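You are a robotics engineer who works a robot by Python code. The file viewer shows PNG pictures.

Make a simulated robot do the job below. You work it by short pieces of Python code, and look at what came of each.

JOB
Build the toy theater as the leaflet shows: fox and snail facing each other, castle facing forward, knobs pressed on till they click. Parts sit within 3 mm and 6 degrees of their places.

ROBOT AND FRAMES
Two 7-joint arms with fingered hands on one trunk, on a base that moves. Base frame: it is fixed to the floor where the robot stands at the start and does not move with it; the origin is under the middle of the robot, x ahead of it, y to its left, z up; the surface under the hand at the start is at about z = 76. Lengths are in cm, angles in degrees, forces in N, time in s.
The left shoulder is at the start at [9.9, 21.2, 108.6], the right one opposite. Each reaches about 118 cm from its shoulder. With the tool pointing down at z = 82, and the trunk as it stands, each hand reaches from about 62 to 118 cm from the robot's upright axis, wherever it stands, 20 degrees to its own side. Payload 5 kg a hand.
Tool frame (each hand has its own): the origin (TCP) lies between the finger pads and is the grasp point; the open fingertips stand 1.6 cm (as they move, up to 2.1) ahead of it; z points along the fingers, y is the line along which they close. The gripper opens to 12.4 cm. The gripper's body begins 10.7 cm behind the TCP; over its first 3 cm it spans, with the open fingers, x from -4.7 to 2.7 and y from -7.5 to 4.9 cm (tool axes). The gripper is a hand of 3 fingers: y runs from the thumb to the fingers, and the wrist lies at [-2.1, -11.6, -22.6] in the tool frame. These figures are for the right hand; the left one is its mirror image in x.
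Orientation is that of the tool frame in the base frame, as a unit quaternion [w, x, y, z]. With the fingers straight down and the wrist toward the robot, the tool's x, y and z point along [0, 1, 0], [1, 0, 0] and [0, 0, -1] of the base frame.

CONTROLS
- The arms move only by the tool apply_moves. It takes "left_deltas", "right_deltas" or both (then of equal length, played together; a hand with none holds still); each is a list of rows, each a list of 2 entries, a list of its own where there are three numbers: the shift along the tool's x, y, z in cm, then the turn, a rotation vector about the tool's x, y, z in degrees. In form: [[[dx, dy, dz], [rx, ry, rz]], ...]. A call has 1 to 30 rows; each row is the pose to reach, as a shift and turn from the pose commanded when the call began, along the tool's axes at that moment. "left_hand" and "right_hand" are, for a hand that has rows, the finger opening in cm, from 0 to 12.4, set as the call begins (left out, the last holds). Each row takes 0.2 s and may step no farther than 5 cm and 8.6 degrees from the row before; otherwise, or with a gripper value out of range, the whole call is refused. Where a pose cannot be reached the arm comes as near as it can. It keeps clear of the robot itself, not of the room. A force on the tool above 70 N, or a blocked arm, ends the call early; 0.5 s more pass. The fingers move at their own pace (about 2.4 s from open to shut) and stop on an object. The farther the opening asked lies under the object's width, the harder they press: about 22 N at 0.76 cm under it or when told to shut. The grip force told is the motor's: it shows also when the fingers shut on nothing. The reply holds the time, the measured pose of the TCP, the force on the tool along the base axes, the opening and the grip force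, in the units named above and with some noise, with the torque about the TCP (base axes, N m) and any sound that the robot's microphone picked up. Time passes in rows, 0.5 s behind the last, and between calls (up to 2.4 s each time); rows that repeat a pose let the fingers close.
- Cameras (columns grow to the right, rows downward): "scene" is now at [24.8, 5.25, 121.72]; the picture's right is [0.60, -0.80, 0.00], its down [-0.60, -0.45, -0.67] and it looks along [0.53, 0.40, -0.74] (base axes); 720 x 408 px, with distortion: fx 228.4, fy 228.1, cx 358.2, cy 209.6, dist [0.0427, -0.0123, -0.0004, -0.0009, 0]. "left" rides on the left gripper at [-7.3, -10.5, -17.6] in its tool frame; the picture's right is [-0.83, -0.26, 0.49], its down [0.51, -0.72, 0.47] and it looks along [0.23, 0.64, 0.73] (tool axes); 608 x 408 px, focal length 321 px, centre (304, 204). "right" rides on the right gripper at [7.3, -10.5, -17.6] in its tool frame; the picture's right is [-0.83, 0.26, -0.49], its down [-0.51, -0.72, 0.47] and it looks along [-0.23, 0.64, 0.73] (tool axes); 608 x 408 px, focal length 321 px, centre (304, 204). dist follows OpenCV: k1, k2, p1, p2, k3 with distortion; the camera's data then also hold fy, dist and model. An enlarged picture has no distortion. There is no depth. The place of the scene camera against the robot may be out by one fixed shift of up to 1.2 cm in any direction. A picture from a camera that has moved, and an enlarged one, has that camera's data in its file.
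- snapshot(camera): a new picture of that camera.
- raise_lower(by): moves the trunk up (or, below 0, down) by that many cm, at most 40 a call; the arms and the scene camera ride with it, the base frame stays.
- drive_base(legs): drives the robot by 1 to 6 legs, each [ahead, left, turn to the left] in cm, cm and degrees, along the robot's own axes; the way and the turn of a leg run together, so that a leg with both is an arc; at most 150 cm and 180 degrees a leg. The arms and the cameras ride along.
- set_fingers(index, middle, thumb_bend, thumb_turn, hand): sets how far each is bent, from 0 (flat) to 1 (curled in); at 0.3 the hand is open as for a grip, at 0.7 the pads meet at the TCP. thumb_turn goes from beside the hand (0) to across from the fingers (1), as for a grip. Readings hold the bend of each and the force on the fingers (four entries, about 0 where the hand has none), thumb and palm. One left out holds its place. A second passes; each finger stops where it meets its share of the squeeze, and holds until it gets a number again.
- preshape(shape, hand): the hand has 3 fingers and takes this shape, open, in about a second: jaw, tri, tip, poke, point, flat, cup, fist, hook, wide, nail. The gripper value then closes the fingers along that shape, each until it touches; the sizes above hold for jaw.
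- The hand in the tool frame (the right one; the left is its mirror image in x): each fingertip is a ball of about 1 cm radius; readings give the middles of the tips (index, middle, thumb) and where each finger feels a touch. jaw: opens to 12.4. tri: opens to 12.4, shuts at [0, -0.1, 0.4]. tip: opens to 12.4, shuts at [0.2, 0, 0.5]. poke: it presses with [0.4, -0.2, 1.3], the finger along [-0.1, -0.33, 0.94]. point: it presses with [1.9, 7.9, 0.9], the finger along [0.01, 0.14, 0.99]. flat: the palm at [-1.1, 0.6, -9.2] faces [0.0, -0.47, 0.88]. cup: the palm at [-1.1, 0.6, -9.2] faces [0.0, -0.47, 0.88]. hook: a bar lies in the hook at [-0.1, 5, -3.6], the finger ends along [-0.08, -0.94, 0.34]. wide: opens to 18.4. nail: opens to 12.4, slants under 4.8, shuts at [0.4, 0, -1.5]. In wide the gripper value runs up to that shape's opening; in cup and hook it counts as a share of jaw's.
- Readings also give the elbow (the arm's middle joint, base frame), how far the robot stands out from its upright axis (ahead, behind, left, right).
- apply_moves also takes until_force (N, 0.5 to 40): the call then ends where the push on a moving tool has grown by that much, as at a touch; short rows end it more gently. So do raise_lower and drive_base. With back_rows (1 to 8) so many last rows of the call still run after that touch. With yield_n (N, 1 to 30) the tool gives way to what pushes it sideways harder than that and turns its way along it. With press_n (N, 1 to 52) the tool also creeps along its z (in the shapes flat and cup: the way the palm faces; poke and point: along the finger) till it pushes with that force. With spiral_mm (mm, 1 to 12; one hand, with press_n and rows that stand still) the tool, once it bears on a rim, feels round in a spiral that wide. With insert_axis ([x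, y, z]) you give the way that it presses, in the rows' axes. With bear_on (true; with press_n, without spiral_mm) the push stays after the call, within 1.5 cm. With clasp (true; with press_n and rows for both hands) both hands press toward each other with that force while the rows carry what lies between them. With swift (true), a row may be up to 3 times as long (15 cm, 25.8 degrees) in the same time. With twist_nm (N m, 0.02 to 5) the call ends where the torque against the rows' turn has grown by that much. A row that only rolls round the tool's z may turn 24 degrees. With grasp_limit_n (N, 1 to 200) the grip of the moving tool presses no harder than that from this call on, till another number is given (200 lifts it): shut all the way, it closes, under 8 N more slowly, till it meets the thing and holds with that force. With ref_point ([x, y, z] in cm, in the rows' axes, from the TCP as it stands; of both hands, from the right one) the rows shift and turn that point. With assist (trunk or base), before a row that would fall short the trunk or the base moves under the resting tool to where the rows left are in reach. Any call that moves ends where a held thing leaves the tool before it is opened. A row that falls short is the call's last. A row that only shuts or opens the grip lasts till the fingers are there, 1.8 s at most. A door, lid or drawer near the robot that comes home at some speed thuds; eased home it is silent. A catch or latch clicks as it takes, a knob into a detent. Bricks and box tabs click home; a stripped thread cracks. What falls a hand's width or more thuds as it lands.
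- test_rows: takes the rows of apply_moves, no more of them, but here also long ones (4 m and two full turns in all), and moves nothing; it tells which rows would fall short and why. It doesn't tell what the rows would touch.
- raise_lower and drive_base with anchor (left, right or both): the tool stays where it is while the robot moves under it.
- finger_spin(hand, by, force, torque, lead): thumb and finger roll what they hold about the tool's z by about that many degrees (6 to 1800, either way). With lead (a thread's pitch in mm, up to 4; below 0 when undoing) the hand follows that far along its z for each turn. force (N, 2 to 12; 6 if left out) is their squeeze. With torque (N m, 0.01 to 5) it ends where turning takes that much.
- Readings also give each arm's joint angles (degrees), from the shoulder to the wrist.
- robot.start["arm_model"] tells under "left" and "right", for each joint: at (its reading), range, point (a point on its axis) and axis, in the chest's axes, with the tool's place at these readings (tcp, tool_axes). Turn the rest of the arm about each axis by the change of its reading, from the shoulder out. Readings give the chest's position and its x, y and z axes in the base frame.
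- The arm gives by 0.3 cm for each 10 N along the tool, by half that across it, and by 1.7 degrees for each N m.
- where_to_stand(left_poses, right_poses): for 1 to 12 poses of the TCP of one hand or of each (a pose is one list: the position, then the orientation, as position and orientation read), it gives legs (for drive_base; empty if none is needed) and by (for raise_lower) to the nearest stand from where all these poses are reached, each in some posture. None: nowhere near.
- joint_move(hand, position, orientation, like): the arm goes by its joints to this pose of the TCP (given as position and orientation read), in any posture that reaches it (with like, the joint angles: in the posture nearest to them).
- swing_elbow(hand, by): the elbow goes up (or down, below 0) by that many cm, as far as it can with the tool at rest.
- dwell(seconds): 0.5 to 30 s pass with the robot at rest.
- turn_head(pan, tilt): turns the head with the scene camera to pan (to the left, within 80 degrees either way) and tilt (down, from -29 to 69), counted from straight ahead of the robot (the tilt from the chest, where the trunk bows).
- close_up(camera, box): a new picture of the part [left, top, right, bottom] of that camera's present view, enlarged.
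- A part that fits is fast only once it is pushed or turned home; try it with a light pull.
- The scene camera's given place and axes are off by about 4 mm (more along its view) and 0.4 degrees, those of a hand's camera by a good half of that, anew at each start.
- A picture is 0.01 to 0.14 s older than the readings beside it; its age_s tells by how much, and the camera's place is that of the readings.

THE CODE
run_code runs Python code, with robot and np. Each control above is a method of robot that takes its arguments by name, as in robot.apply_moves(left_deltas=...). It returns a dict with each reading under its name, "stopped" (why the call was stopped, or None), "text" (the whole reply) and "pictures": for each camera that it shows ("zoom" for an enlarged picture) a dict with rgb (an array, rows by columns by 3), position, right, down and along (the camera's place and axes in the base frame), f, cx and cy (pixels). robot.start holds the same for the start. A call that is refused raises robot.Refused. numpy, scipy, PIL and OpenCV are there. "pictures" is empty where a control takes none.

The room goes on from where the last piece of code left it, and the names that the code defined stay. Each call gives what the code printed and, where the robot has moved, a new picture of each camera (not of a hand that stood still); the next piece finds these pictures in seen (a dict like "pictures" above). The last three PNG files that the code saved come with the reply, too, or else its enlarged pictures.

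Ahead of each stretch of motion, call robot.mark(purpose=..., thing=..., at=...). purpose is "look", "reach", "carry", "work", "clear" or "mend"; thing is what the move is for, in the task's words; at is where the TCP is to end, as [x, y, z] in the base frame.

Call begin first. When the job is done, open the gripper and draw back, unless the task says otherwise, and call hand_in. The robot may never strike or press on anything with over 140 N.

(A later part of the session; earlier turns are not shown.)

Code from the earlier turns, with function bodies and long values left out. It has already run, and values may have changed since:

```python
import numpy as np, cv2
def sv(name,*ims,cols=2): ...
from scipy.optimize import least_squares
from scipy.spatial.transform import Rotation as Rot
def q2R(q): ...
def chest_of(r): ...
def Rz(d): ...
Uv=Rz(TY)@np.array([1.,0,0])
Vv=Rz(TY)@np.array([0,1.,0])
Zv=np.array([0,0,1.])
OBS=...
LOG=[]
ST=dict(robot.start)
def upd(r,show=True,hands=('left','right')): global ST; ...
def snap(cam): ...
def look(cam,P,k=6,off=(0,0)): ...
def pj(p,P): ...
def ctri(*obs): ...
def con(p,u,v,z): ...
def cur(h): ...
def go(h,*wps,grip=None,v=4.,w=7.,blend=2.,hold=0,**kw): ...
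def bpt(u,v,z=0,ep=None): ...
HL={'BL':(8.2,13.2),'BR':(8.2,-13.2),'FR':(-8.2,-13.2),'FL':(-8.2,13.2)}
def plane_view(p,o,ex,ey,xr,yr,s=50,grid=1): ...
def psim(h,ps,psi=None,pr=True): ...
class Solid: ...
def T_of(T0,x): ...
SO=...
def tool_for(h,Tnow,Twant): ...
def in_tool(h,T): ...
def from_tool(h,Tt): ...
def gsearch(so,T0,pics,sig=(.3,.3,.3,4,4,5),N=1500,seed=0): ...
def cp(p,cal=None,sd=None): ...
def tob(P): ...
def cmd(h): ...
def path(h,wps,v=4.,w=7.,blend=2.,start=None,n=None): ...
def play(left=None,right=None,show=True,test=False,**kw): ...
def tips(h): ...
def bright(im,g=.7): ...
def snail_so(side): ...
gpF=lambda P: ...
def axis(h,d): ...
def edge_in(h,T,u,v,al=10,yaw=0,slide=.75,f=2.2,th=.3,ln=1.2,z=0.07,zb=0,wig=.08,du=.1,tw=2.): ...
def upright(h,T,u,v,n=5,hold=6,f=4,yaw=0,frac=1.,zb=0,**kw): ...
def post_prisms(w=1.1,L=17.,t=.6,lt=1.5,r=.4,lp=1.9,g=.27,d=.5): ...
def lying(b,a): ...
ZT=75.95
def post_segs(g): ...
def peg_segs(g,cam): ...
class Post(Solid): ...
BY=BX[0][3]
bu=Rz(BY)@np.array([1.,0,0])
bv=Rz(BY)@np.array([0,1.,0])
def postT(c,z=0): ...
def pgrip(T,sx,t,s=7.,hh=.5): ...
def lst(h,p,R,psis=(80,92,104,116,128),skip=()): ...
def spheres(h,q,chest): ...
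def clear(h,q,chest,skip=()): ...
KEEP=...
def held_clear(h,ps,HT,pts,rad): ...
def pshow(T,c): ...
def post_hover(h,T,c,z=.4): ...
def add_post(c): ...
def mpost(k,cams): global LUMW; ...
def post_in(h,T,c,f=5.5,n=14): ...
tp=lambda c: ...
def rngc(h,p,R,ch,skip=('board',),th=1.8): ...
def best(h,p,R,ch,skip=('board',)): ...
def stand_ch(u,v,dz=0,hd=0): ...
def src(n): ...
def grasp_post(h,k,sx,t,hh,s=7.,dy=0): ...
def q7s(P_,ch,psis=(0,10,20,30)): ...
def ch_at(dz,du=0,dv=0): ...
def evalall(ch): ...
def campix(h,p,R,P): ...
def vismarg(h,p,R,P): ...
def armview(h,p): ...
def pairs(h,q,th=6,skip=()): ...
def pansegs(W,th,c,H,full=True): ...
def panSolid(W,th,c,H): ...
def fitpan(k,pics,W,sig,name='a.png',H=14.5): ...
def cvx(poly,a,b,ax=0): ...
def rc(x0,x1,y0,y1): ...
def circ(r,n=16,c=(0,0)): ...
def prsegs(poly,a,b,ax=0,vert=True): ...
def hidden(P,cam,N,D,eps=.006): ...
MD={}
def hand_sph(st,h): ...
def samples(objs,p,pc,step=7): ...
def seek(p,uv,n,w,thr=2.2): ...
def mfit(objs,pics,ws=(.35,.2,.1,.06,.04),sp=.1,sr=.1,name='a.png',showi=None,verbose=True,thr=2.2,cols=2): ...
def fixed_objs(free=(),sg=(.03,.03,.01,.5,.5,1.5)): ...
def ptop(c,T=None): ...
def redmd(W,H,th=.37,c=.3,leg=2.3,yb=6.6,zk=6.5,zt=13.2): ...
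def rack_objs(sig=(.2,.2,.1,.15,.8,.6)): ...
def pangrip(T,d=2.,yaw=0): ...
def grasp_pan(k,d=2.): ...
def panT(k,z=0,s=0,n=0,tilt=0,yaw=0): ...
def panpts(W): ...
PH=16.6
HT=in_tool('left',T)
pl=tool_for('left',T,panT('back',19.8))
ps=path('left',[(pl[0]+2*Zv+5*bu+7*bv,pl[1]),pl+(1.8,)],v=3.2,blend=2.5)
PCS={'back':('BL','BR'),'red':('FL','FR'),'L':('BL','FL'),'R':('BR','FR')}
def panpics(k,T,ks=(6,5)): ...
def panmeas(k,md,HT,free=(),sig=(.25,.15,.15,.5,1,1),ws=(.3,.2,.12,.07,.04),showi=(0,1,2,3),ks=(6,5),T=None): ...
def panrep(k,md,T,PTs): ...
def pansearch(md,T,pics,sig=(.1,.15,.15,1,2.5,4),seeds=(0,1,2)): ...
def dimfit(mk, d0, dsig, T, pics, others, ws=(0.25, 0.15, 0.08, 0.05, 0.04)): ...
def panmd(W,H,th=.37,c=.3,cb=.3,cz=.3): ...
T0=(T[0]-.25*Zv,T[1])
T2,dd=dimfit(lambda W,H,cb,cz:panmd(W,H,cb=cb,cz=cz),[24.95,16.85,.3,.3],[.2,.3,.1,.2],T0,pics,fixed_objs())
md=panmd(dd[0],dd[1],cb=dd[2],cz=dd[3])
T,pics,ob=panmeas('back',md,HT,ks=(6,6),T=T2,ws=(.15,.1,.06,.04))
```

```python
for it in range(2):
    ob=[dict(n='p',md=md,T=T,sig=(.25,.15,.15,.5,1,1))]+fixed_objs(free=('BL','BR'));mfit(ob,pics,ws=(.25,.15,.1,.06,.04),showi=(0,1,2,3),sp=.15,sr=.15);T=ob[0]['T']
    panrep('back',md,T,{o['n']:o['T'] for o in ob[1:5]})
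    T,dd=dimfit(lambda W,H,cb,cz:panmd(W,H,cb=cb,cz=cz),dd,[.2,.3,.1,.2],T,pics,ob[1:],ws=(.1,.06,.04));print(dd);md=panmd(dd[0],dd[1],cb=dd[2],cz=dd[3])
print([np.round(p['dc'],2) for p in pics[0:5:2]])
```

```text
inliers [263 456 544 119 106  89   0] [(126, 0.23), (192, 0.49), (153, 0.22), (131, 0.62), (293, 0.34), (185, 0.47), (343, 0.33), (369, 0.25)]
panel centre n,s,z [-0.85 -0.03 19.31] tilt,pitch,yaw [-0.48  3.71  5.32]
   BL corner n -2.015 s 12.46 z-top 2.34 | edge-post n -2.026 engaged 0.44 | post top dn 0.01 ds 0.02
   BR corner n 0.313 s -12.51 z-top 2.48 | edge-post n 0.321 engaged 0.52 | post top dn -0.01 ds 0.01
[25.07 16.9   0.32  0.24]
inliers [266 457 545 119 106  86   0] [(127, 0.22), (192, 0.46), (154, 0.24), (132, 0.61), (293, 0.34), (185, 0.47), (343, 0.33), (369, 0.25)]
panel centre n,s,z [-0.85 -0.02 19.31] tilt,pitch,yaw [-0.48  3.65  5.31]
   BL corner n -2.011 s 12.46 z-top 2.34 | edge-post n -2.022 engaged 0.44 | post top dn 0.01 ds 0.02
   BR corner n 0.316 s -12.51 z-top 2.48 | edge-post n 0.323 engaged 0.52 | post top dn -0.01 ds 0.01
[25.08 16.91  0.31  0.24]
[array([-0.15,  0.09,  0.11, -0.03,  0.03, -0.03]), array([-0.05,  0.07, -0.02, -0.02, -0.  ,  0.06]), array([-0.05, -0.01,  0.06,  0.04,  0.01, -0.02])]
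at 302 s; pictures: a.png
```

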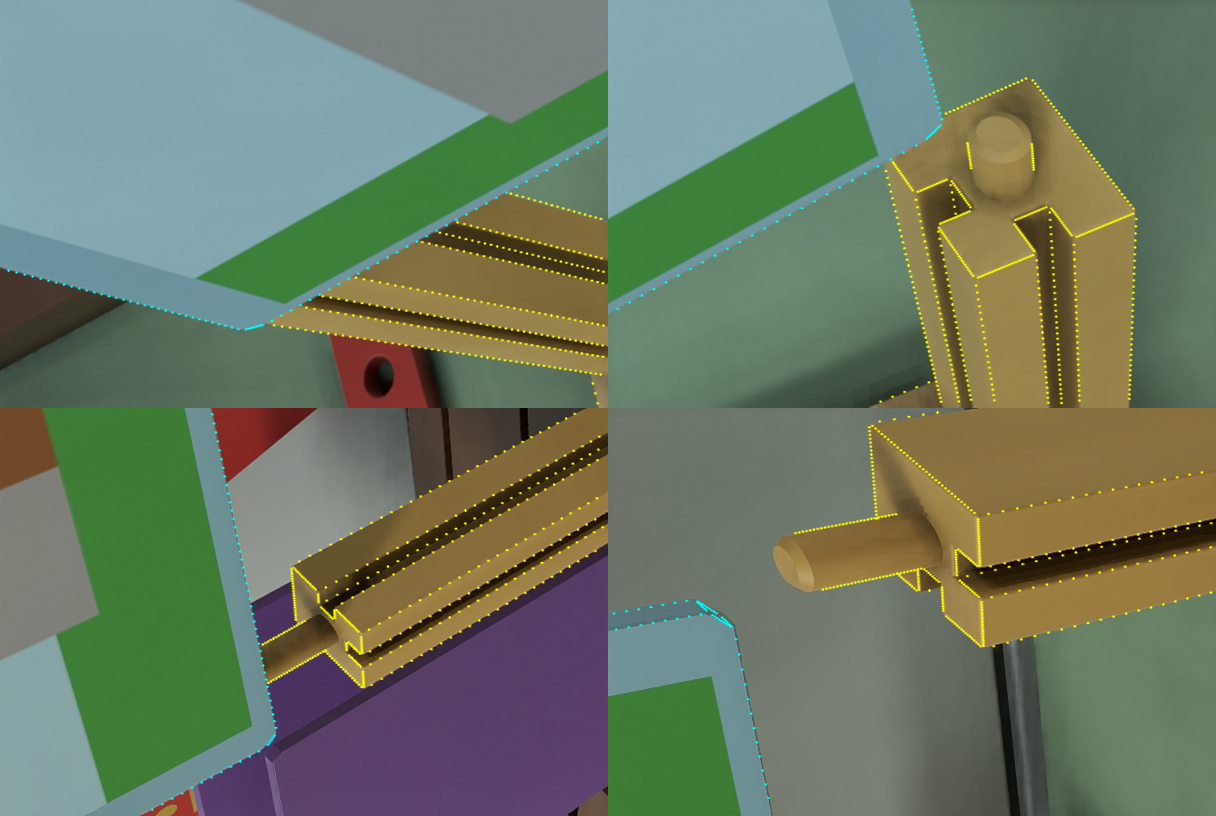

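```python
pp=SO['post'].pr[0][0].copy();pp[np.isclose(pp,.65)]=.6
MD['post']=dict(segs=prsegs(pp,0,16.9,2),occ=[cvx(r,0,16.9,2) for r in (rc(-1.2,.6,-1.2,.6),rc(0,1.2,-1.2,-.28),rc(.28,1.2,.28,1.2),rc(-1.2,-.28,0,1.2))]+[cvx(circ(.4),16.8,18.7,2)],cyl=[((0,0),.4,17.1,18.5)])
PH=16.85;MD['long']=panmd(25.04,PH);MD['short']=panmd(15.04,PH);MD['red']=redmd(25.04,PH);md=MD['long']
def panmeas(k,md,HT,sig=(.25,.15,.15,.5,1,1),ws=(.3,.2,.12,.07,.04),showi=(0,1,2,3),ks=(6,6),T=None,search=False,psg=1):
    T=T or from_tool('left',HT);pics=panpics(k,T,ks)
    if search: T=pansearch(md,T,[pics[5],pics[4],pics[7],pics[6]],seeds=(0,1))
    ob=[dict(n='p',md=md,T=T,sig=sig)]+fixed_objs(free=PCS[k],sg=(.03,.03,.01,psg,psg,1.5))
    mfit(ob,pics,ws=ws,showi=showi,sp=.13,sr=.13);T=ob[0]['T'];panrep(k,md,T,{o['n']:o['T'] for o in ob[1:5]})
    H2=in_tool('left',T);print('   in-hand change',(H2[0]-HT[0])@HT[1],Rot.from_matrix(HT[1].T@H2[1]).as_rotvec(degrees=True));return T,pics,ob
HT=in_tool('left',T);tl=2.
a_=tool_for('left',T,panT('back',16.9+.4+12.5*np.sin(np.radians(tl)),s=.1,tilt=tl))
go('left',(a_[0]+1.3*Zv,a_[1],1.),a_+(.5,),w=2,blend=1.5,hold=1);tips('left')
T,pics,ob=panmeas('back',md,HT,search=True)
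```

```text
t 304.5 None {}
  left p [72.51, 1.42, 111.32] F [-0.2, -0.1, -1.2] gap 0.0 err [-0.18  0.14 -0.19] 0.3 psi 102 (16.3, 'tip-postBR') [ 104   19 -104  102   50  -81   96]
  tips [[-1.27, 0.49, 0.46], [1.48, 0.94, 0.5], [-0.1, -1.13, 0.23]] ff [15.1, 8.2, 23.2]
159 [ -1.43  -2.81 -11.8 ]
159 [ -1.43  -2.81 -11.8 ]
inliers [200 472 417 124 107  80   0] [(151, 0.49), (84, 0.33), (150, 0.26), (132, 0.67), (257, 0.26), (154, 0.52), (345, 0.34), (358, 0.3)]
panel centre n,s,z [ 0.23 -0.27 17.94] tilt,pitch,yaw [  0.41  -2.33 -11.86]
   BL corner n 2.800 s 11.99 z-top 1.18 | edge-post n 2.761 engaged -0.04 | post top dn 0.04 ds 0.03
   BR corner n -2.342 s -12.52 z-top 0.90 | edge-post n -2.338 engaged 0.51 | post top dn -0.00 ds -0.01
   in-hand change [ 0.36 -0.5   0.42] [ -1.4   -2.52 -11.61]
at 304 s; pictures: scene, left, a.png
```

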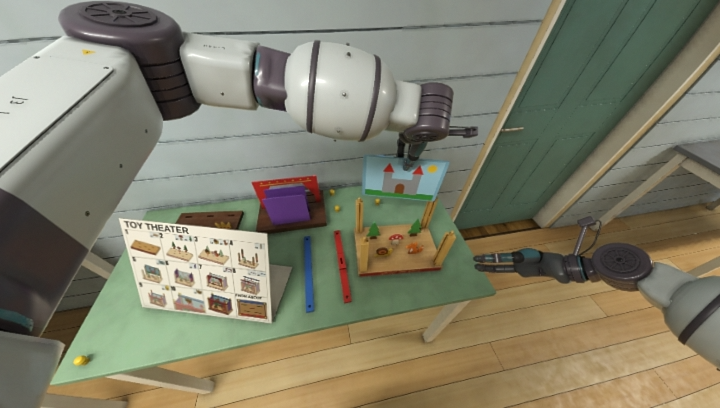

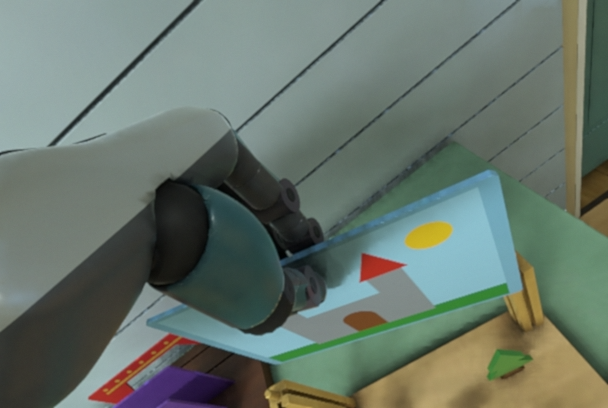

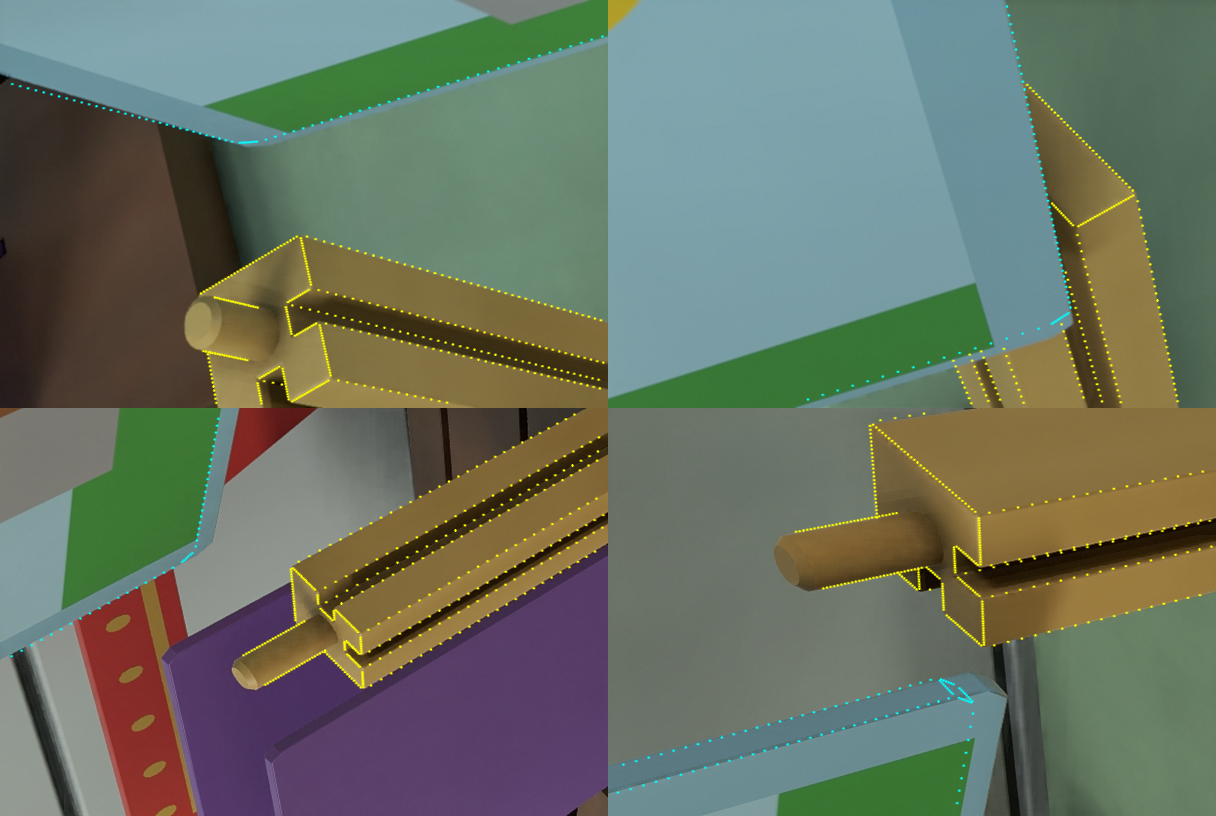

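```python
last={}
for l in LOG:
    for h in ('left','right'):
        if h+'_grasp_force' in l and l[h+'_grasp_force']>8 and l[h+'_finger_gap']<1:
            ft=np.array(l[h+'_fingertips']);ff=l[h+'_finger forces']
            print(l['t'],h,ft[:,0],ft[:,1],ft[:,2],[ff[0],ff[1],ff[4]],l[h+'_bend'],l[h+'_contact_force'])
```

```text
21.4 left [-0.96  1.47  0.  ] [ 0.93  1.04 -1.31] [0.49 0.44 0.35] [8.9, 3.3, 11.3] [0.7, 0.7, 0.7, 1.0] [1.6, -0.1, 0.9]
23.1 left [-1.1   1.55 -0.02] [ 0.81  0.98 -1.25] [0.59 0.39 0.45] [14.2, 8.0, 22.0] [0.7, 0.7, 0.7, 1.0] [0.4, -0.2, -1.0]
28.2 left [-1.    1.55 -0.08] [ 0.8   0.98 -1.09] [0.55 0.39 0.38] [15.8, 7.4, 23.2] [0.7, 0.7, 0.7, 1.0] [0.2, 0.3, -0.6]
29.5 left [-1.    1.55 -0.08] [ 0.8   0.98 -1.09] [0.55 0.39 0.38] [15.8, 7.4, 23.3] [0.7, 0.7, 0.7, 1.0] [0.2, -0.5, -0.1]
31.1 left [-0.53  1.44 -0.2 ] [ 0.89  0.81 -1.04] [0.5  0.4  0.35] [16.6, 6.2, 22.5] [0.69, 0.71, 0.7, 1.0] [0.2, 1.0, 0.9]
32.6 left [-0.76  1.48 -0.16] [ 0.83  1.   -1.16] [0.56 0.54 0.39] [8.4, 3.2, 11.7] [0.69, 0.7, 0.7, 1.0] [0.9, 0.2, -0.4]
35.1 left [-0.8   1.48  0.22] [ 0.83  1.   -1.22] [0.54 0.54 0.41] [7.2, 4.0, 11.2] [0.7, 0.7, 0.7, 1.0] [-0.2, -0.1, 0.7]
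36.0 left [-0.8   1.48  0.19] [ 0.83  1.   -1.31] [0.54 0.54 0.37] [7.5, 3.4, 11.0] [0.7, 0.7, 0.7, 1.0] [0.5, -0.2, -0.2]
36.6 left [-0.8   1.48  0.12] [ 0.83  1.   -1.32] [0.54 0.54 0.42] [7.6, 3.3, 10.9] [0.7, 0.7, 0.7, 1.0] [-0.3, 0.2, -0.2]
37.0 left [-0.74  1.48 -0.12] [ 0.88  1.   -1.22] [0.56 0.54 0.4 ] [7.2, 2.9, 10.2] [0.69, 0.7, 0.7, 1.0] [-0.9, 0.2, 0.0]
37.5 left [-0.84  1.49 -0.22] [ 0.86  0.94 -1.11] [0.57 0.54 0.47] [7.0, 2.8, 9.8] [0.69, 0.7, 0.7, 1.0] [0.6, -0.7, 1.7]
39.1 left [-0.57  1.52 -0.1 ] [ 0.8   0.8  -1.07] [0.51 0.41 0.39] [14.9, 7.1, 21.9] [0.7, 0.71, 0.7, 1.0] [-0.8, 0.4, 0.3]
40.1 left [-0.57  1.52 -0.1 ] [ 0.8   0.8  -1.03] [0.51 0.41 0.42] [15.0, 7.0, 22.1] [0.69, 0.7, 0.7, 1.0] [-0.7, -0.5, 0.1]
42.4 left [-1.    1.56  0.07] [ 0.77  0.98 -1.1 ] [0.49 0.5  0.43] [13.8, 8.7, 23.6] [0.7, 0.7, 0.7, 1.0] [0.6, -1.4, 1.4]
44.4 left [-0.9   1.56  0.07] [ 0.75  0.98 -1.1 ] [0.55 0.5  0.43] [13.0, 9.9, 23.9] [0.7, 0.7, 0.7, 1.0] [-0.9, 0.1, 3.4]
47.0 left [-0.92  1.56  0.07] [ 0.72  0.98 -1.05] [0.59 0.5  0.38] [13.5, 8.9, 23.8] [0.7, 0.7, 0.7, 1.0] [-1.3, -1.2, -1.3]
64.0 left [-0.81  1.52 -0.08] [ 1.    0.92 -1.12] [0.53 0.48 0.35] [7.2, 4.6, 11.6] [0.7, 0.7, 0.69, 1.0] [0.7, 0.5, 0.2]
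70.2 left [-0.85  1.6  -0.05] [ 1.03  0.99 -0.99] [0.55 0.51 0.32] [13.6, 7.6, 21.3] [0.7, 0.7, 0.7, 1.0] [-0.7, -0.5, -0.2]
71.1 left [-0.85  1.6  -0.05] [ 1.03  0.99 -0.99] [0.55 0.51 0.32] [13.7, 7.6, 21.3] [0.7, 0.7, 0.7, 1.0] [-0.6, 0.1, 0.1]
73.1 left [-0.85  1.6  -0.05] [ 1.03  0.99 -0.99] [0.55 0.51 0.32] [14.0, 7.9, 22.5] [0.7, 0.7, 0.7, 1.0] [0.8, 0.0, 3.2]
74.5 left [-0.85  1.6  -0.05] [ 1.03  0.99 -0.99] [0.55 0.51 0.32] [14.2, 8.2, 22.7] [0.7, 0.7, 0.7, 1.0] [1.0, 0.0, 2.8]
76.0 left [-0.85  1.56  0.05] [ 1.03  0.86 -0.95] [0.55 0.45 0.27] [14.3, 8.9, 23.2] [0.7, 0.7, 0.7, 1.0] [-0.2, -0.4, 2.6]
78.8 left [-0.92  1.56  0.05] [ 0.97  0.86 -0.95] [0.35 0.45 0.27] [14.2, 8.5, 23.4] [0.7, 0.7, 0.7, 1.0] [0.2, -0.4, 2.3]
80.4 left [-0.83  1.64  0.01] [ 0.98  0.97 -1.02] [0.5  0.54 0.46] [13.1, 8.4, 22.6] [0.7, 0.7, 0.7, 1.0] [-0.1, -0.5, 0.6]
82.7 left [-0.83  1.6  -0.03] [ 0.98  0.87 -1.12] [0.5  0.49 0.31] [13.3, 9.5, 24.1] [0.7, 0.7, 0.7, 1.0] [-1.9, -0.6, 4.0]
98.4 left [-0.81  1.56  0.05] [ 0.81  0.83 -1.43] [0.44 0.47 0.32] [3.9, 2.6, 6.4] [0.7, 0.7, 0.68, 1.0] [0.3, -0.3, 0.3]
104.0 left [-0.97  1.56  0.03] [ 0.77  0.83 -1.19] [0.49 0.47 0.3 ] [12.1, 8.3, 20.6] [0.7, 0.7, 0.69, 1.0] [-0.1, -0.5, -0.1]
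106.2 left [-0.97  1.56  0.03] [ 0.77  0.83 -1.19] [0.49 0.47 0.3 ] [12.1, 8.3, 20.5] [0.7, 0.7, 0.69, 1.0] [0.3, -0.2, -1.4]
108.7 left [-0.77  1.56  0.03] [ 0.93  0.84 -1.19] [0.38 0.53 0.3 ] [12.8, 9.3, 23.1] [0.7, 0.7, 0.69, 1.0] [0.0, -0.4, 1.7]
110.0 left [-0.77  1.56  0.03] [ 0.93  0.84 -1.19] [0.38 0.53 0.3 ] [13.0, 9.4, 23.6] [0.7, 0.7, 0.69, 1.0] [0.1, -0.7, 2.5]
111.4 left [-0.77  1.56  0.03] [ 0.93  0.84 -1.19] [0.38 0.53 0.3 ] [12.9, 9.3, 23.2] [0.7, 0.7, 0.69, 1.0] [-1.0, -0.2, 0.9]
113.0 left [-0.77  1.56  0.03] [ 0.93  0.84 -1.19] [0.38 0.53 0.3 ] [12.7, 9.2, 23.3] [0.7, 0.7, 0.69, 1.0] [-0.1, -0.6, 2.9]
115.5 left [-0.77  1.72  0.03] [ 0.93  0.69 -1.19] [0.38 0.53 0.3 ] [12.2, 9.3, 23.0] [0.7, 0.7, 0.69, 1.0] [-1.1, -0.1, 5.6]
130.2 left [-0.9   1.59 -0.01] [ 0.79  0.79 -1.32] [0.47 0.54 0.3 ] [8.1, 5.9, 13.1] [0.7, 0.7, 0.68, 1.0] [0.2, 1.8, -0.5]
136.4 left [-0.85  1.47 -0.1 ] [ 0.71  0.65 -1.31] [0.36 0.5  0.26] [11.7, 8.2, 19.9] [0.71, 0.71, 0.68, 1.0] [0.7, 0.0, -0.5]
137.7 left [-1.    1.47 -0.1 ] [ 0.67  0.65 -1.31] [0.43 0.5  0.26] [11.3, 8.8, 20.3] [0.71, 0.71, 0.68, 1.0] [-0.6, -0.4, 0.6]
140.6 left [-0.94  1.47 -0.1 ] [ 0.79  0.65 -1.31] [0.4  0.5  0.26] [12.2, 9.2, 22.3] [0.7, 0.71, 0.68, 1.0] [-0.5, 0.0, 0.5]
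143.3 left [-0.94  1.47 -0.1 ] [ 0.79  0.65 -1.31] [0.4  0.5  0.26] [11.8, 9.1, 23.2] [0.7, 0.71, 0.68, 1.0] [-2.9, -0.1, 2.7]
159.0 left [-0.77  1.55  0.04] [ 1.03  1.03 -1.18] [0.54 0.55 0.43] [10.3, 7.5, 17.2] [0.7, 0.7, 0.7, 1.0] [-0.1, -0.2, 0.0]
160.7 left [-0.7   1.55  0.03] [ 1.09  1.03 -1.02] [0.36 0.55 0.37] [12.4, 8.3, 20.9] [0.7, 0.7, 0.7, 1.0] [0.6, -0.3, 0.6]
167.1 left [-0.88  1.53 -0.09] [ 0.97  0.89 -1.04] [0.5  0.51 0.41] [12.4, 8.1, 20.4] [0.7, 0.7, 0.7, 1.0] [-0.7, -0.1, 0.1]
168.7 left [-0.88  1.53 -0.09] [ 0.97  0.89 -1.04] [0.5  0.51 0.41] [12.3, 8.0, 20.3] [0.7, 0.7, 0.7, 1.0] [-0.5, -0.2, 0.2]
170.1 left [-0.93  1.76 -0.09] [ 0.97  0.93 -1.04] [0.43 0.49 0.41] [13.1, 7.9, 21.2] [0.7, 0.7, 0.7, 1.0] [0.1, 0.8, -0.5]
173.0 left [-0.93  1.7  -0.09] [ 1.03  0.9  -1.04] [0.35 0.38 0.41] [12.8, 7.9, 21.5] [0.7, 0.7, 0.7, 1.0] [-0.8, 0.4, 0.2]
175.4 left [-0.93  1.51 -0.12] [ 1.03  0.89 -0.98] [0.45 0.5  0.27] [13.1, 7.6, 23.1] [0.7, 0.7, 0.7, 1.0] [-1.4, -1.8, 2.9]
295.3 left [-0.78  1.48  0.01] [ 0.73  0.82 -1.08] [0.55 0.47 0.38] [15.2, 4.9, 19.8] [0.7, 0.7, 0.7, 1.0] [0.3, -0.5, -0.1]
298.2 left [-0.78  1.52  0.01] [ 0.73  0.88 -1.08] [0.55 0.4  0.38] [14.4, 6.2, 20.5] [0.7, 0.7, 0.7, 1.0] [-0.2, -0.5, -0.8]
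302.2 left [-0.53  1.46 -0.23] [ 0.8   0.89 -1.03] [0.52 0.39 0.32] [17.3, 4.4, 21.5] [0.69, 0.7, 0.7, 1.0] [0.5, -0.1, -0.9]
304.5 left [-1.27  1.48 -0.1 ] [ 0.49  0.94 -1.13] [0.46 0.5  0.23] [15.1, 8.2, 23.2] [0.7, 0.7, 0.69, 1.0] [-0.2, -0.1, -1.2]
at 304 s; pictures: none, as the robot has not moved
```

```python
A0=snap('left')
for i in range(2):
    r=upd(robot.dwell(seconds=1.),False);tips('left');A1=snap('left')
sv('a.png',A0,A1,(np.abs(A0['rgb'].astype(int)-A1['rgb'])*4).clip(0,255).astype(np.uint8))
```

```text
tips [[-1.5, 0.45, 0.42], [1.43, 0.92, 0.51], [-0.41, -1.24, 0.46]] ff [17.8, 7.6, 25.5]
  tips [[-0.74, 0.58, 0.54], [1.47, 0.84, 0.38], [-0.07, -1.22, 0.32]] ff [18.1, 4.5, 22.7]
at 306 s; pictures: scene, a.png
```

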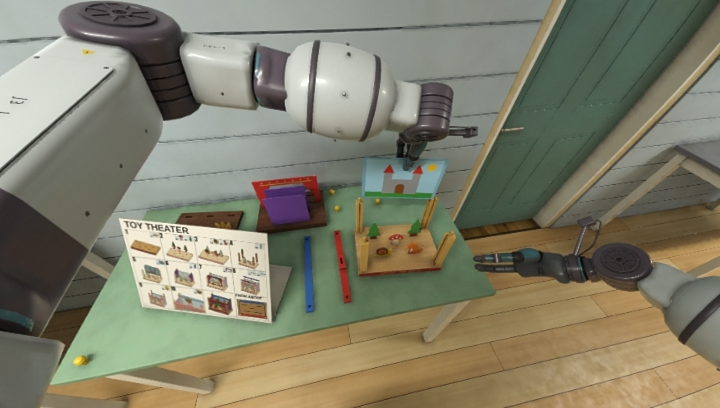

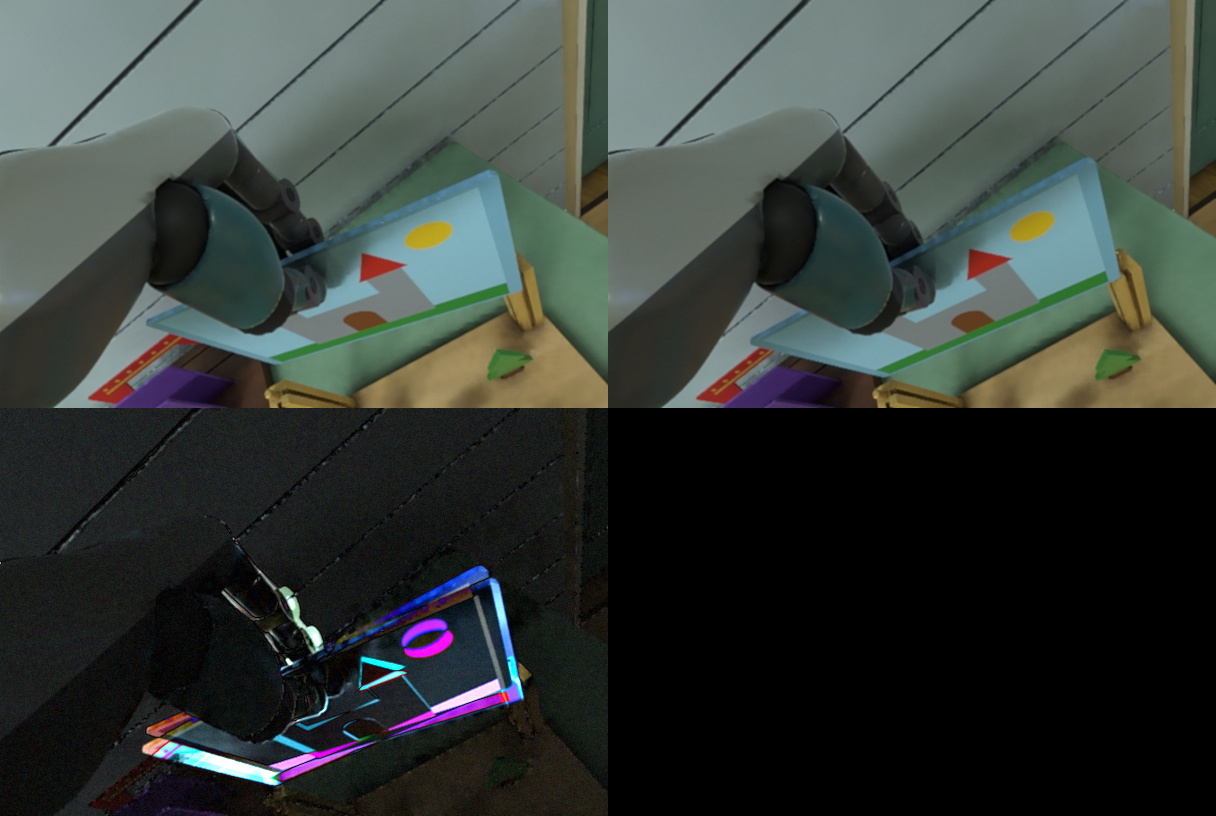

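```python
def corner_px(p):
    # sun centre as a quick gauge of the panel's swing
    h_=cv2.cvtColor(p['rgb'],cv2.COLOR_RGB2HSV).astype(int);m=(h_[...,0]>20)&(h_[...,0]<32)&(h_[...,1]>170)&(h_[...,2]>130);m[:,:380]=0;m[:,480:]=0;m[270:]=0;m[:170]=0
    v,u=np.nonzero(m);return round(u.mean(),1),round(v.mean(),1)
print(corner_px(A0),corner_px(A1))
robot.mark(purpose='mend',thing='backdrop',at=cur('left')[0].round(1).tolist())
r=play(left=[cmd('left')]*4,grasp_limit_n=10,show=False);tips('left');print(corner_px(snap('left')))
for i in range(3):
    r=upd(robot.dwell(seconds=.5),False);tips('left');print(r['t'],corner_px(snap('left')))
```

```text
(np.float64(428.2), np.float64(234.8)) (np.float64(423.8), np.float64(226.0))
  tips [[-0.89, 0.69, 0.51], [1.52, 0.91, 0.4], [-0.35, -1.25, 0.36]] ff [9.1, 2.1, 11.3]
(np.float64(423.1), np.float64(217.5))
  tips [[-0.77, 0.78, 0.56], [1.52, 0.91, 0.4], [-0.35, -1.25, 0.36]] ff [8.5, 2.1, 10.6]
308.0 (np.float64(422.3), np.float64(218.0))
  tips [[-0.77, 0.78, 0.56], [1.52, 0.91, 0.4], [-0.35, -1.25, 0.36]] ff [8.3, 2.3, 10.5]
308.5 (np.float64(422.3), np.float64(218.7))
  tips [[-0.77, 0.78, 0.56], [1.69, 0.96, 0.34], [-0.25, -1.15, 0.34]] ff [8.2, 2.0, 10.2]
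309.0 (np.float64(422.9), np.float64(220.2))
at 309 s; pictures: scene
```

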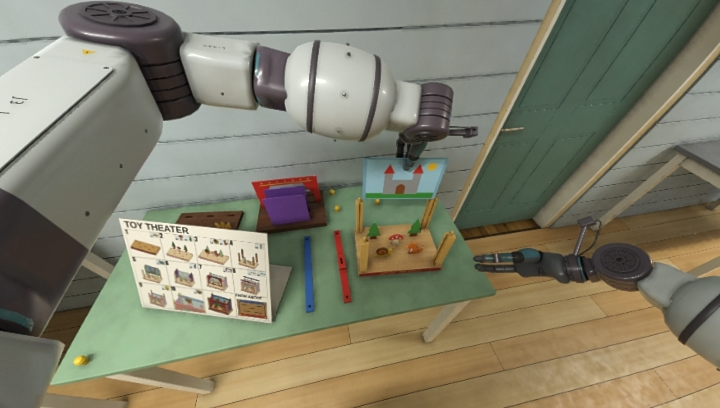

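```python
def fstate(): print(ST['t'],ST['left_bend'],end='');tips('left');print('     sun',[float(x) for x in corner_px(snap('left'))])
r=upd(robot.set_fingers(index=.712,middle=.712,thumb_bend=.712,hand='left'),False);print(r['stopped'],{k:v for k,v in r.items() if k not in robot.start and k!='pictures'});fstate()
for i in range(2):
    r=upd(robot.dwell(seconds=.7),False);fstate()
```

```text
None {'left_mean force': [-0.28, 0.15, -1.24], 'left_touch': [[-1.0, 0.27, 0.59], [1.33, -0.21, 0.19], [0.09, -0.41, 0.36]], 'right_mean force': [0.04, -0.04, -0.12]}
309.9 [0.67, 0.71, 0.69, 1.0]  tips [[-0.79, 1.12, 0.66], [1.48, 0.59, 0.25], [-0.11, -1.28, 0.38]] ff [1.8, 2.3, 4.1]
     sun [407.4, 204.5]
310.6 [0.67, 0.71, 0.69, 1.0]  tips [[-0.79, 1.12, 0.66], [1.48, 0.59, 0.25], [-0.11, -1.28, 0.38]] ff [1.7, 2.3, 4.0]
     sun [407.4, 204.4]
311.3 [0.67, 0.71, 0.69, 1.0]  tips [[-0.79, 1.12, 0.66], [1.48, 0.59, 0.25], [-0.11, -1.28, 0.38]] ff [1.7, 2.3, 4.0]
     sun [407.4, 204.4]
at 311 s; pictures: scene, left
```

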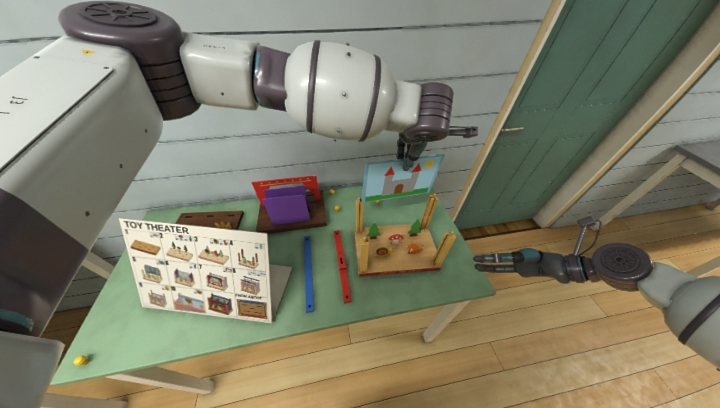

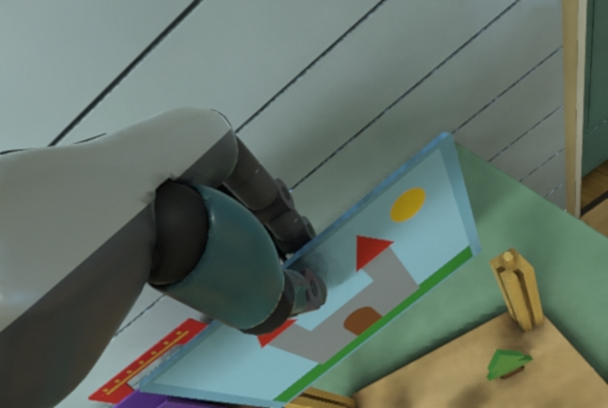

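```python
r=play(left=[cmd('left')],grasp_limit_n=200,show=False);fstate()
r=upd(robot.set_fingers(index=.708,middle=.712,thumb_bend=.705,hand='left'),False);print(r['stopped'],r.get('left_touch'));fstate()
r=upd(robot.dwell(seconds=.8),False);fstate()
```

```text
312.0 [0.66, 0.69, 0.69, 1.0]  tips [[-0.86, 1.17, 0.71], [1.6, 1.14, 0.44], [-0.04, -1.1, 0.31]] ff [0.7, 0.5, 1.3]
     sun [412.8, 222.8]
None None
313.1 [0.64, 0.71, 0.7, 1.0]  tips [[-0.79, 1.46, 0.73], [1.49, 0.68, 0.24], [0.1, -1.05, 0.44]] ff [0.0, 0.1, 0.0]
code166:5: RuntimeWarning: Mean of empty slice.
  v,u=np.nonzero(m);return round(u.mean(),1),round(v.mean(),1)
numpy/_core/_methods.py:144: RuntimeWarning: invalid value encountered in scalar divide
  ret = ret.dtype.type(ret / rcount)
     sun [nan, nan]
314.0 [0.64, 0.71, 0.7, 1.0]  tips [[-0.79, 1.46, 0.73], [1.49, 0.68, 0.24], [0.1, -1.05, 0.44]] ff [0.0, 0.0, 0.0]
     sun [nan, nan]
at 314 s; pictures: scene, left
```

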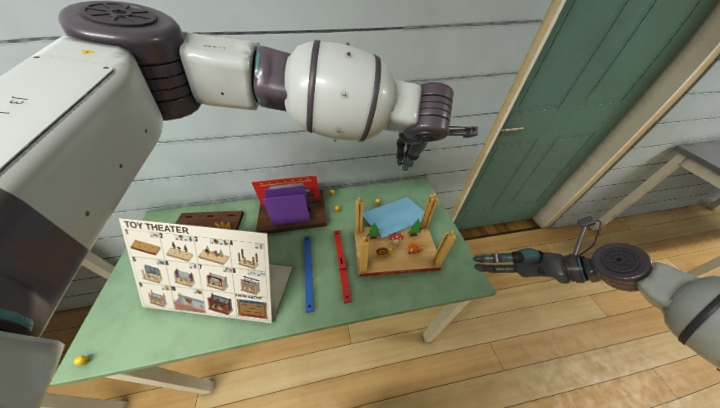

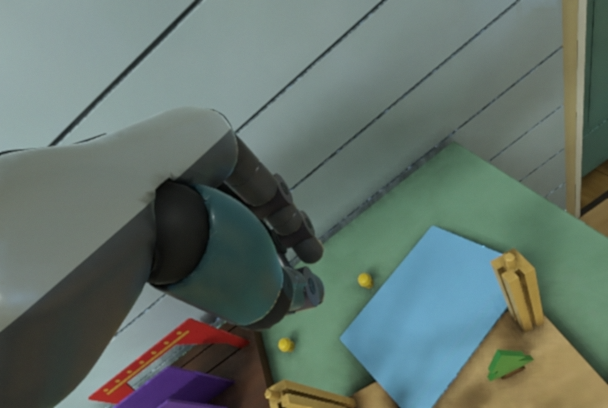

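```python
print([ (l['t'],l.get('sound'),[k for k in l if 'sound' in k or 'heard' in k]) for l in LOG[-4:]]);print([x for x in LOG[-2]['text'].split('\n') if not x.startswith(('left','right'))])
c=bpt(14,0,0)
D=[look('scene',c,6),look('left',c,1.8),look('right',c,1.8),snap('right')]
sv('a.png',*D)
```

```text
[(311.3, None, []), (312.0, None, []), (313.1, None, ['heard']), (314.0, None, [])]
['t: 313.1', 'trunk travel left (down, up): [-55.9, 0.4]', 'robot x, y, heading: [1.57, 0.62, 8.0]', 'stands out: [76.2, 26.0, 40.7, 76.0]', 'chest position: [0.16, 0.2, 137.77]', 'chest axes: [[0.9814, 0.1371, -0.1347], [-0.1383, 0.9904, 0.0], [0.1334, 0.0186, 0.9909]]', 'head pan, tilt: [5.1, 48.1]', 'heard: thud']
at 315 s; pictures: a.png
```

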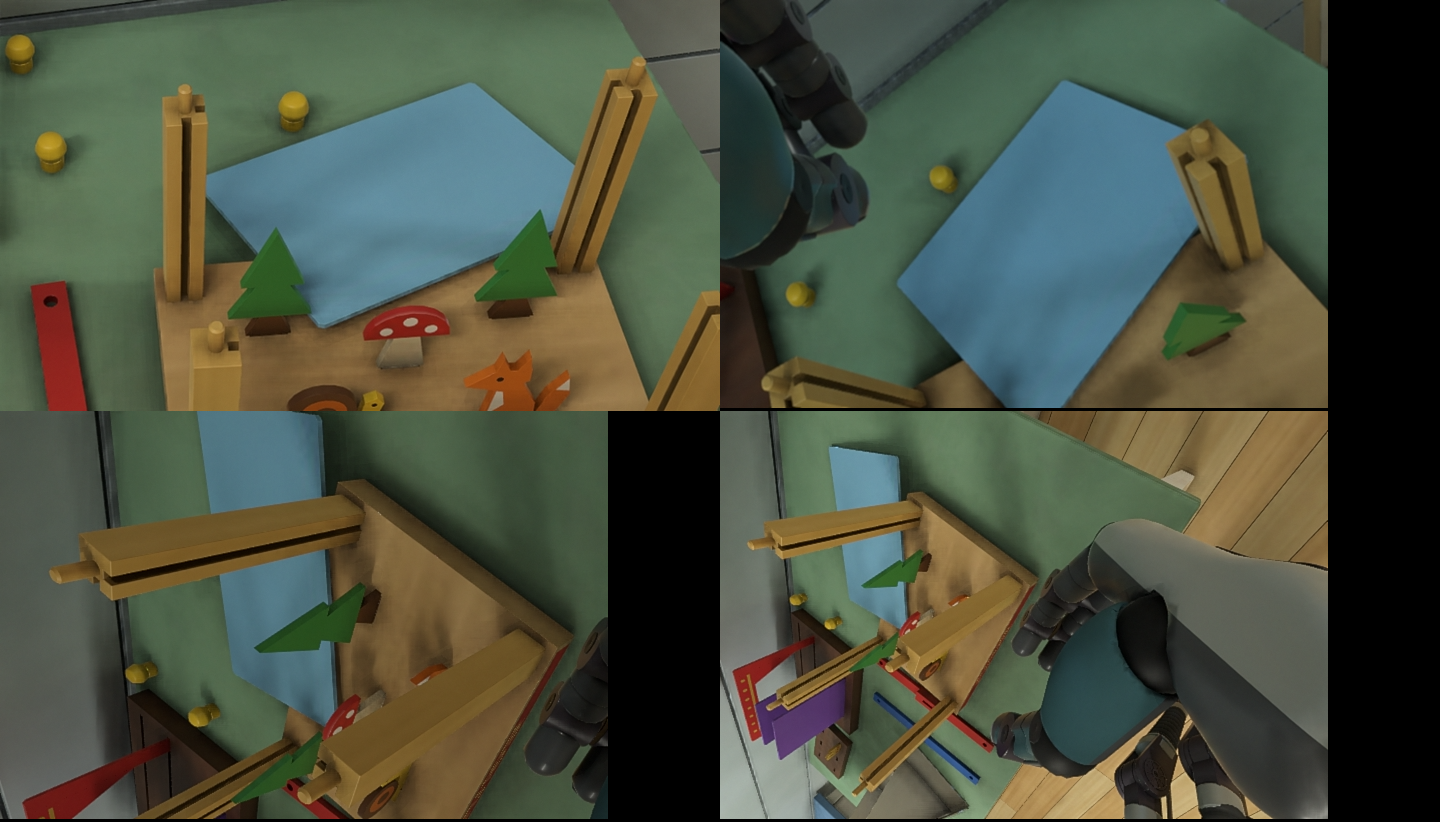

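```python
fr_=ctri((D[0],473,83),(D[1],346,81),(D[3],111,35));fl_=ctri((D[0],205,176),(D[1],177,284),(D[2],233,263));print(tob(fr_[0]),fr_[1],tob(fl_[0]),fl_[1])
nl=con(D[0],321,327,78.95+1.3);print(tob(nl))
ey=fl_[0]-fr_[0];ey/=np.linalg.norm(ey);ez=nl-fl_[0];ez-=ey*(ez@ey);print(np.linalg.norm(ez));ez/=np.linalg.norm(ez)
TF=((fl_[0]+fr_[0])/2-.18*Zv,np.stack([np.cross(ey,ez),ey,ez],1));print(TF[1][:,0])
md=MD['long']
pics=D+[look('scene',bpt(0,0,8),3.5),look('right',bpt(14,-18,0),4),look('right',bpt(6,3,1),5)]
ob=[dict(n='p',md=md,T=TF,sig=(.3,.3,.3,1.5,2,2))]+fixed_objs(free=HL)
mfit(ob,pics,ws=(.4,.25,.15,.08,.05),showi=(0,1,2,5));TF=ob[0]['T']
for y,z in ((12.52,0),(-12.52,0),(-12.52,PH),(0,PH),(12.52,PH)): print(y,z,tob(TF[0]+TF[1]@[0,y,z]))
print(TF[1][:,0]@Rz(BY),[ptop(o['n'],o['T']) for o in ob[1:5]],[np.round(p['dc'],2) for p in pics[:3]])
S=snap('scene');sv('b.png',bright(plane_view(pics[4],bpt(0,0,-3),-bv,bu,(-25,35),(-25,45),s=14,grid=5)))
```

```text
[ 28.11 -11.84  -2.94] [0.11 0.06 0.06] [18.   10.77 -0.42] [0.21 0.26 0.22]
[3.17 4.71 1.3 ]
16.099673994738772
[ 0.14 -0.    0.99]
inliers [265 361 538 270 148 118   0] [(384, 0.3), (237, 0.33), (334, 0.35), (362, 0.37), (376, 0.29), (87, 0.3), (120, 0.44)]
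12.52 0 [18.45 11.36 -1.07]
-12.52 0 [ 28.13 -11.68  -2.63]
-12.52 16.85 [ 12.77 -18.28  -0.55]
0 16.85 [ 7.93 -6.76  0.23]
12.52 16.85 [3.09 4.76 1.01]
[ 0.14 -0.01  0.99] [(array([ 0.03, -0.03,  0.01]), 0.7), (array([-0.  , -0.02,  0.01]), 0.4), (array([-0.03, -0.  ,  0.  ]), 0.1), (array([ 0.02, -0.02, -0.  ]), -1.1)] [array([ 0.01, -0.05,  0.13,  0.02, -0.02,  0.03]), array([ 0.02,  0.02,  0.21, -0.07,  0.05, -0.06]), array([-0.01,  0.04,  0.1 , -0.03, -0.16, -0.05])]
at 315 s; pictures: a.png, b.png
```

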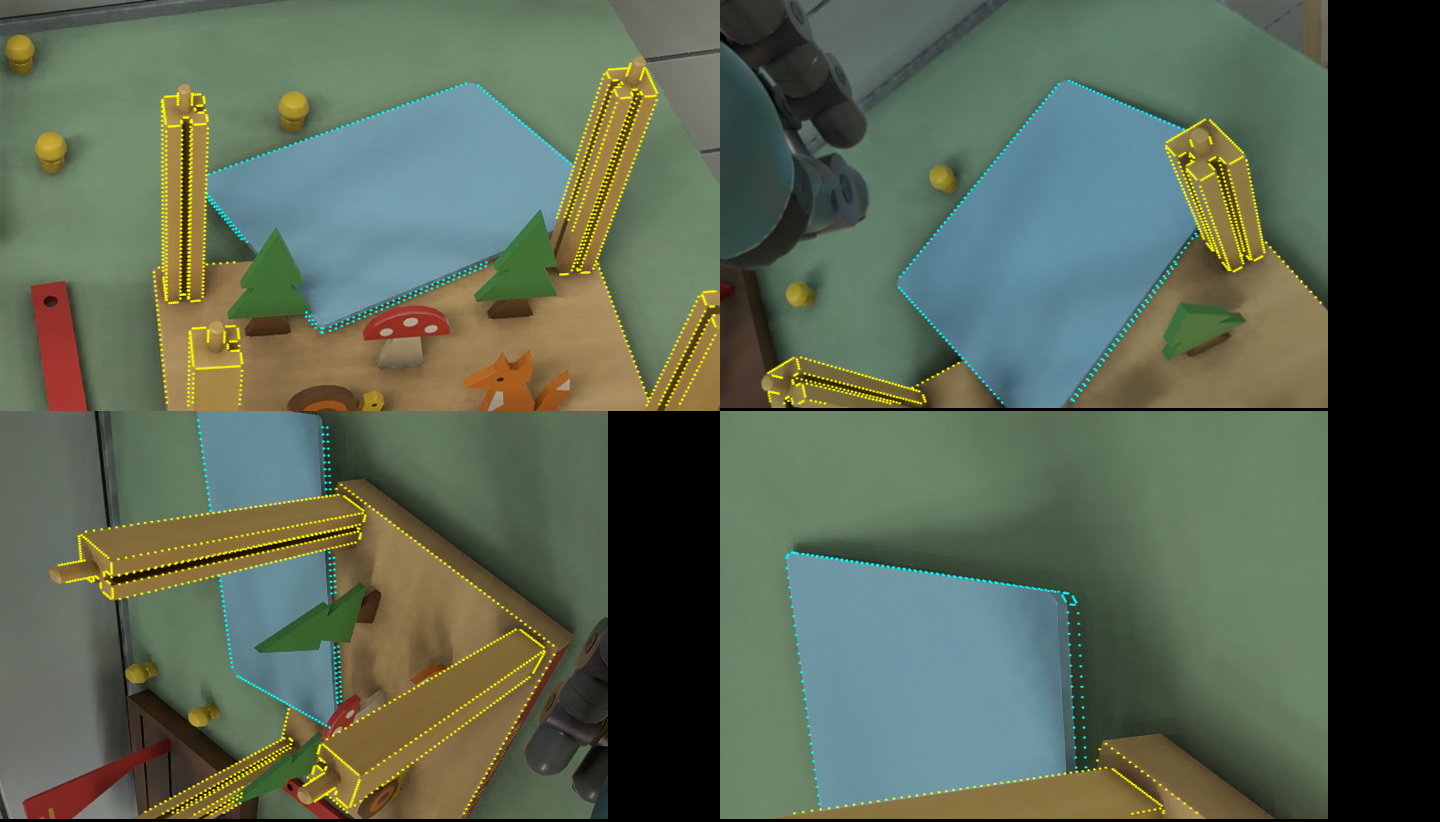

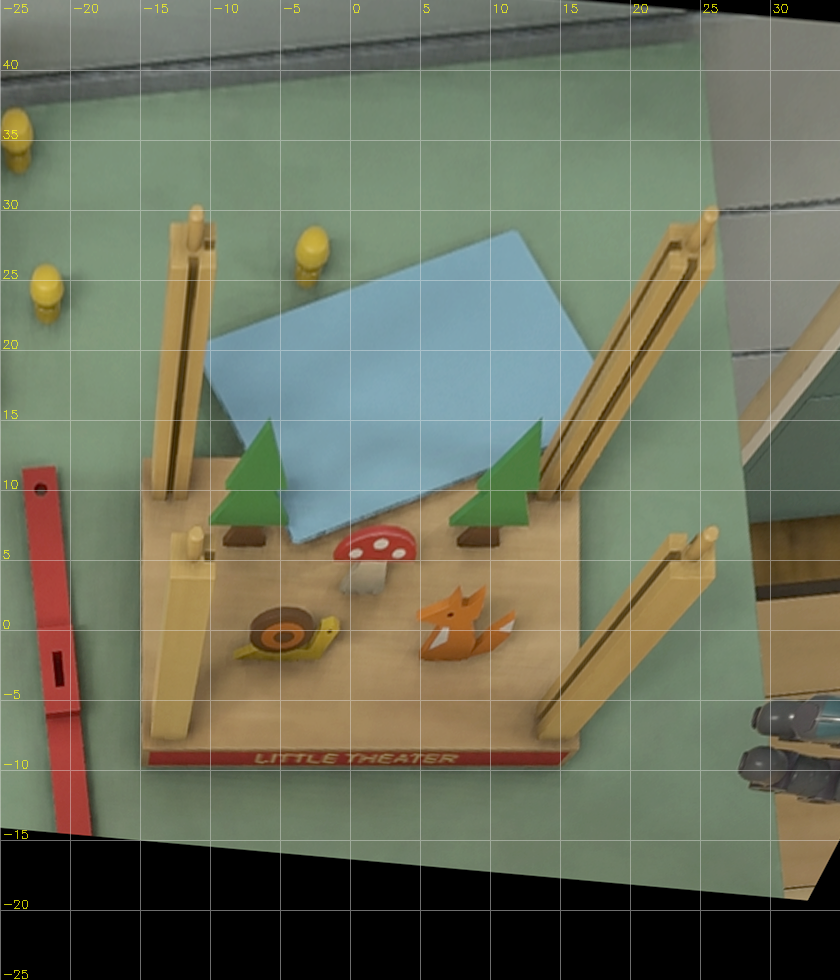

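```python
T2,dd=dimfit(lambda W,H:panmd(W,H),[25.04,16.65],[.2,.3],TF,pics,ob[1:],ws=(.3,.15,.08,.05));print(dd)
PH=round(dd[1],2);MD['long']=panmd(25.0,PH);MD['short']=panmd(15.0,PH);MD['red']=redmd(25.0,PH);md=MD['long']
ob=[dict(n='p',md=md,T=T2,sig=(.3,.3,.3,1.5,2,2))]+fixed_objs(free=HL);mfit(ob,pics,ws=(.15,.08,.05),name=None);TF=ob[0]['T']
for y,z in ((12.5,0),(-12.5,0),(-12.5,PH),(12.5,PH)): print(y,z,tob(TF[0]+TF[1]@[0,y,z]))
print('tree',np.array(SO['tree'].pr[0][0]).round(2).tolist(),[np.abs(np.array(x[0])).max(0) for x in SO['tree'].pr])
def chest_at(u,v,hd,dz=0):
    c=ch_at(dz);o0=np.array([8.44,1.08,0]);Q=Rz(hd-22);return (Q@(c[0]-o0)+u*Uv+v*Vv,Q@c[1])
print(chest_at(1.7,0,8)[0],chest_of(ST)[0])
# table's right edge
tr=[tob(con(pics[4],*pj(cp(pics[4]),bpt(u,v,-3)),ZT)) for u,v in ((40,-25),(-15,-30.7))];print(tr,OBS['table'][0]@Rz(22),OBS['table'][2])
```

```text
[25.05 16.78]
inliers [327 366 537 272 148 123   0] [(389, 0.27), (248, 0.36), (342, 0.32), (369, 0.35), (379, 0.3), (94, 0.28), (128, 0.38)]
12.5 0 [18.47 11.35 -1.1 ]
-12.5 0 [ 28.16 -11.65  -2.67]
-12.5 16.78 [ 12.91 -18.24  -0.29]
12.5 16.78 [3.23 4.76 1.29]
tree [[1.4, 0.0], [0.7, 1.95], [2.7, 1.95], [1.2, 5.05], [2.0, 5.05], [0.0, 10.05], [-2.0, 5.05], [-1.2, 5.05], [-2.7, 1.95], [-0.7, 1.95], [-1.4, 0.0], [-1.2, 0.0], [-1.2, -1.02], [-1.02, -1.2], [1.02, -1.2], [1.2, -1.02], [1.2, 0.0]] [array([ 2.7 , 10.05])]
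[ -0.19   0.58 137.94] [  0.15   0.2  137.77]
[array([ 40.01, -25.01,  -3.  ]), array([-15.  , -30.71,  -3.  ])] [67.3 10.  73. ] [33. 65.  3.]
at 315 s; pictures: none, as the robot has not moved
```

```python
PH=16.8;MD['long']=panmd(25.0,PH);MD['short']=panmd(15.0,PH);MD['red']=redmd(25.0,PH);md=MD['long']
p_=KEEP['panS'][1];st=p_['st'];tp=np.array(st['left_position']);Rt=q2R(st['left_orientation']);print(st['left_finger_gap'],(cp(p_)['position']-tp)@Rt)
i1=bright(plane_view(p_,tp,-Rt[:,1],-Rt[:,2],(-10,18),(-4,26),s=22,grid=2))
p_=snap('right');print((cp(snap('scene'))['position']-cur('right')[0])@cur('right')[1],(cp(snap('left'))['position']-cur('right')[0])@cur('right')[1])
p_=look('scene',cur('left')[0]+10*Zv,4);tp,Rt=cur('left');print((cp(p_)['position']-tp)@Rt)
sv('a.png',i1,p_)
```

```text
3.69 [ 75.41  -4.92 -31.04]
[-11.09 -71.14  20.9 ] [ 21.97 -27.33   8.66]
[ 17.18 -51.6  -46.52]
at 315 s; pictures: a.png
```

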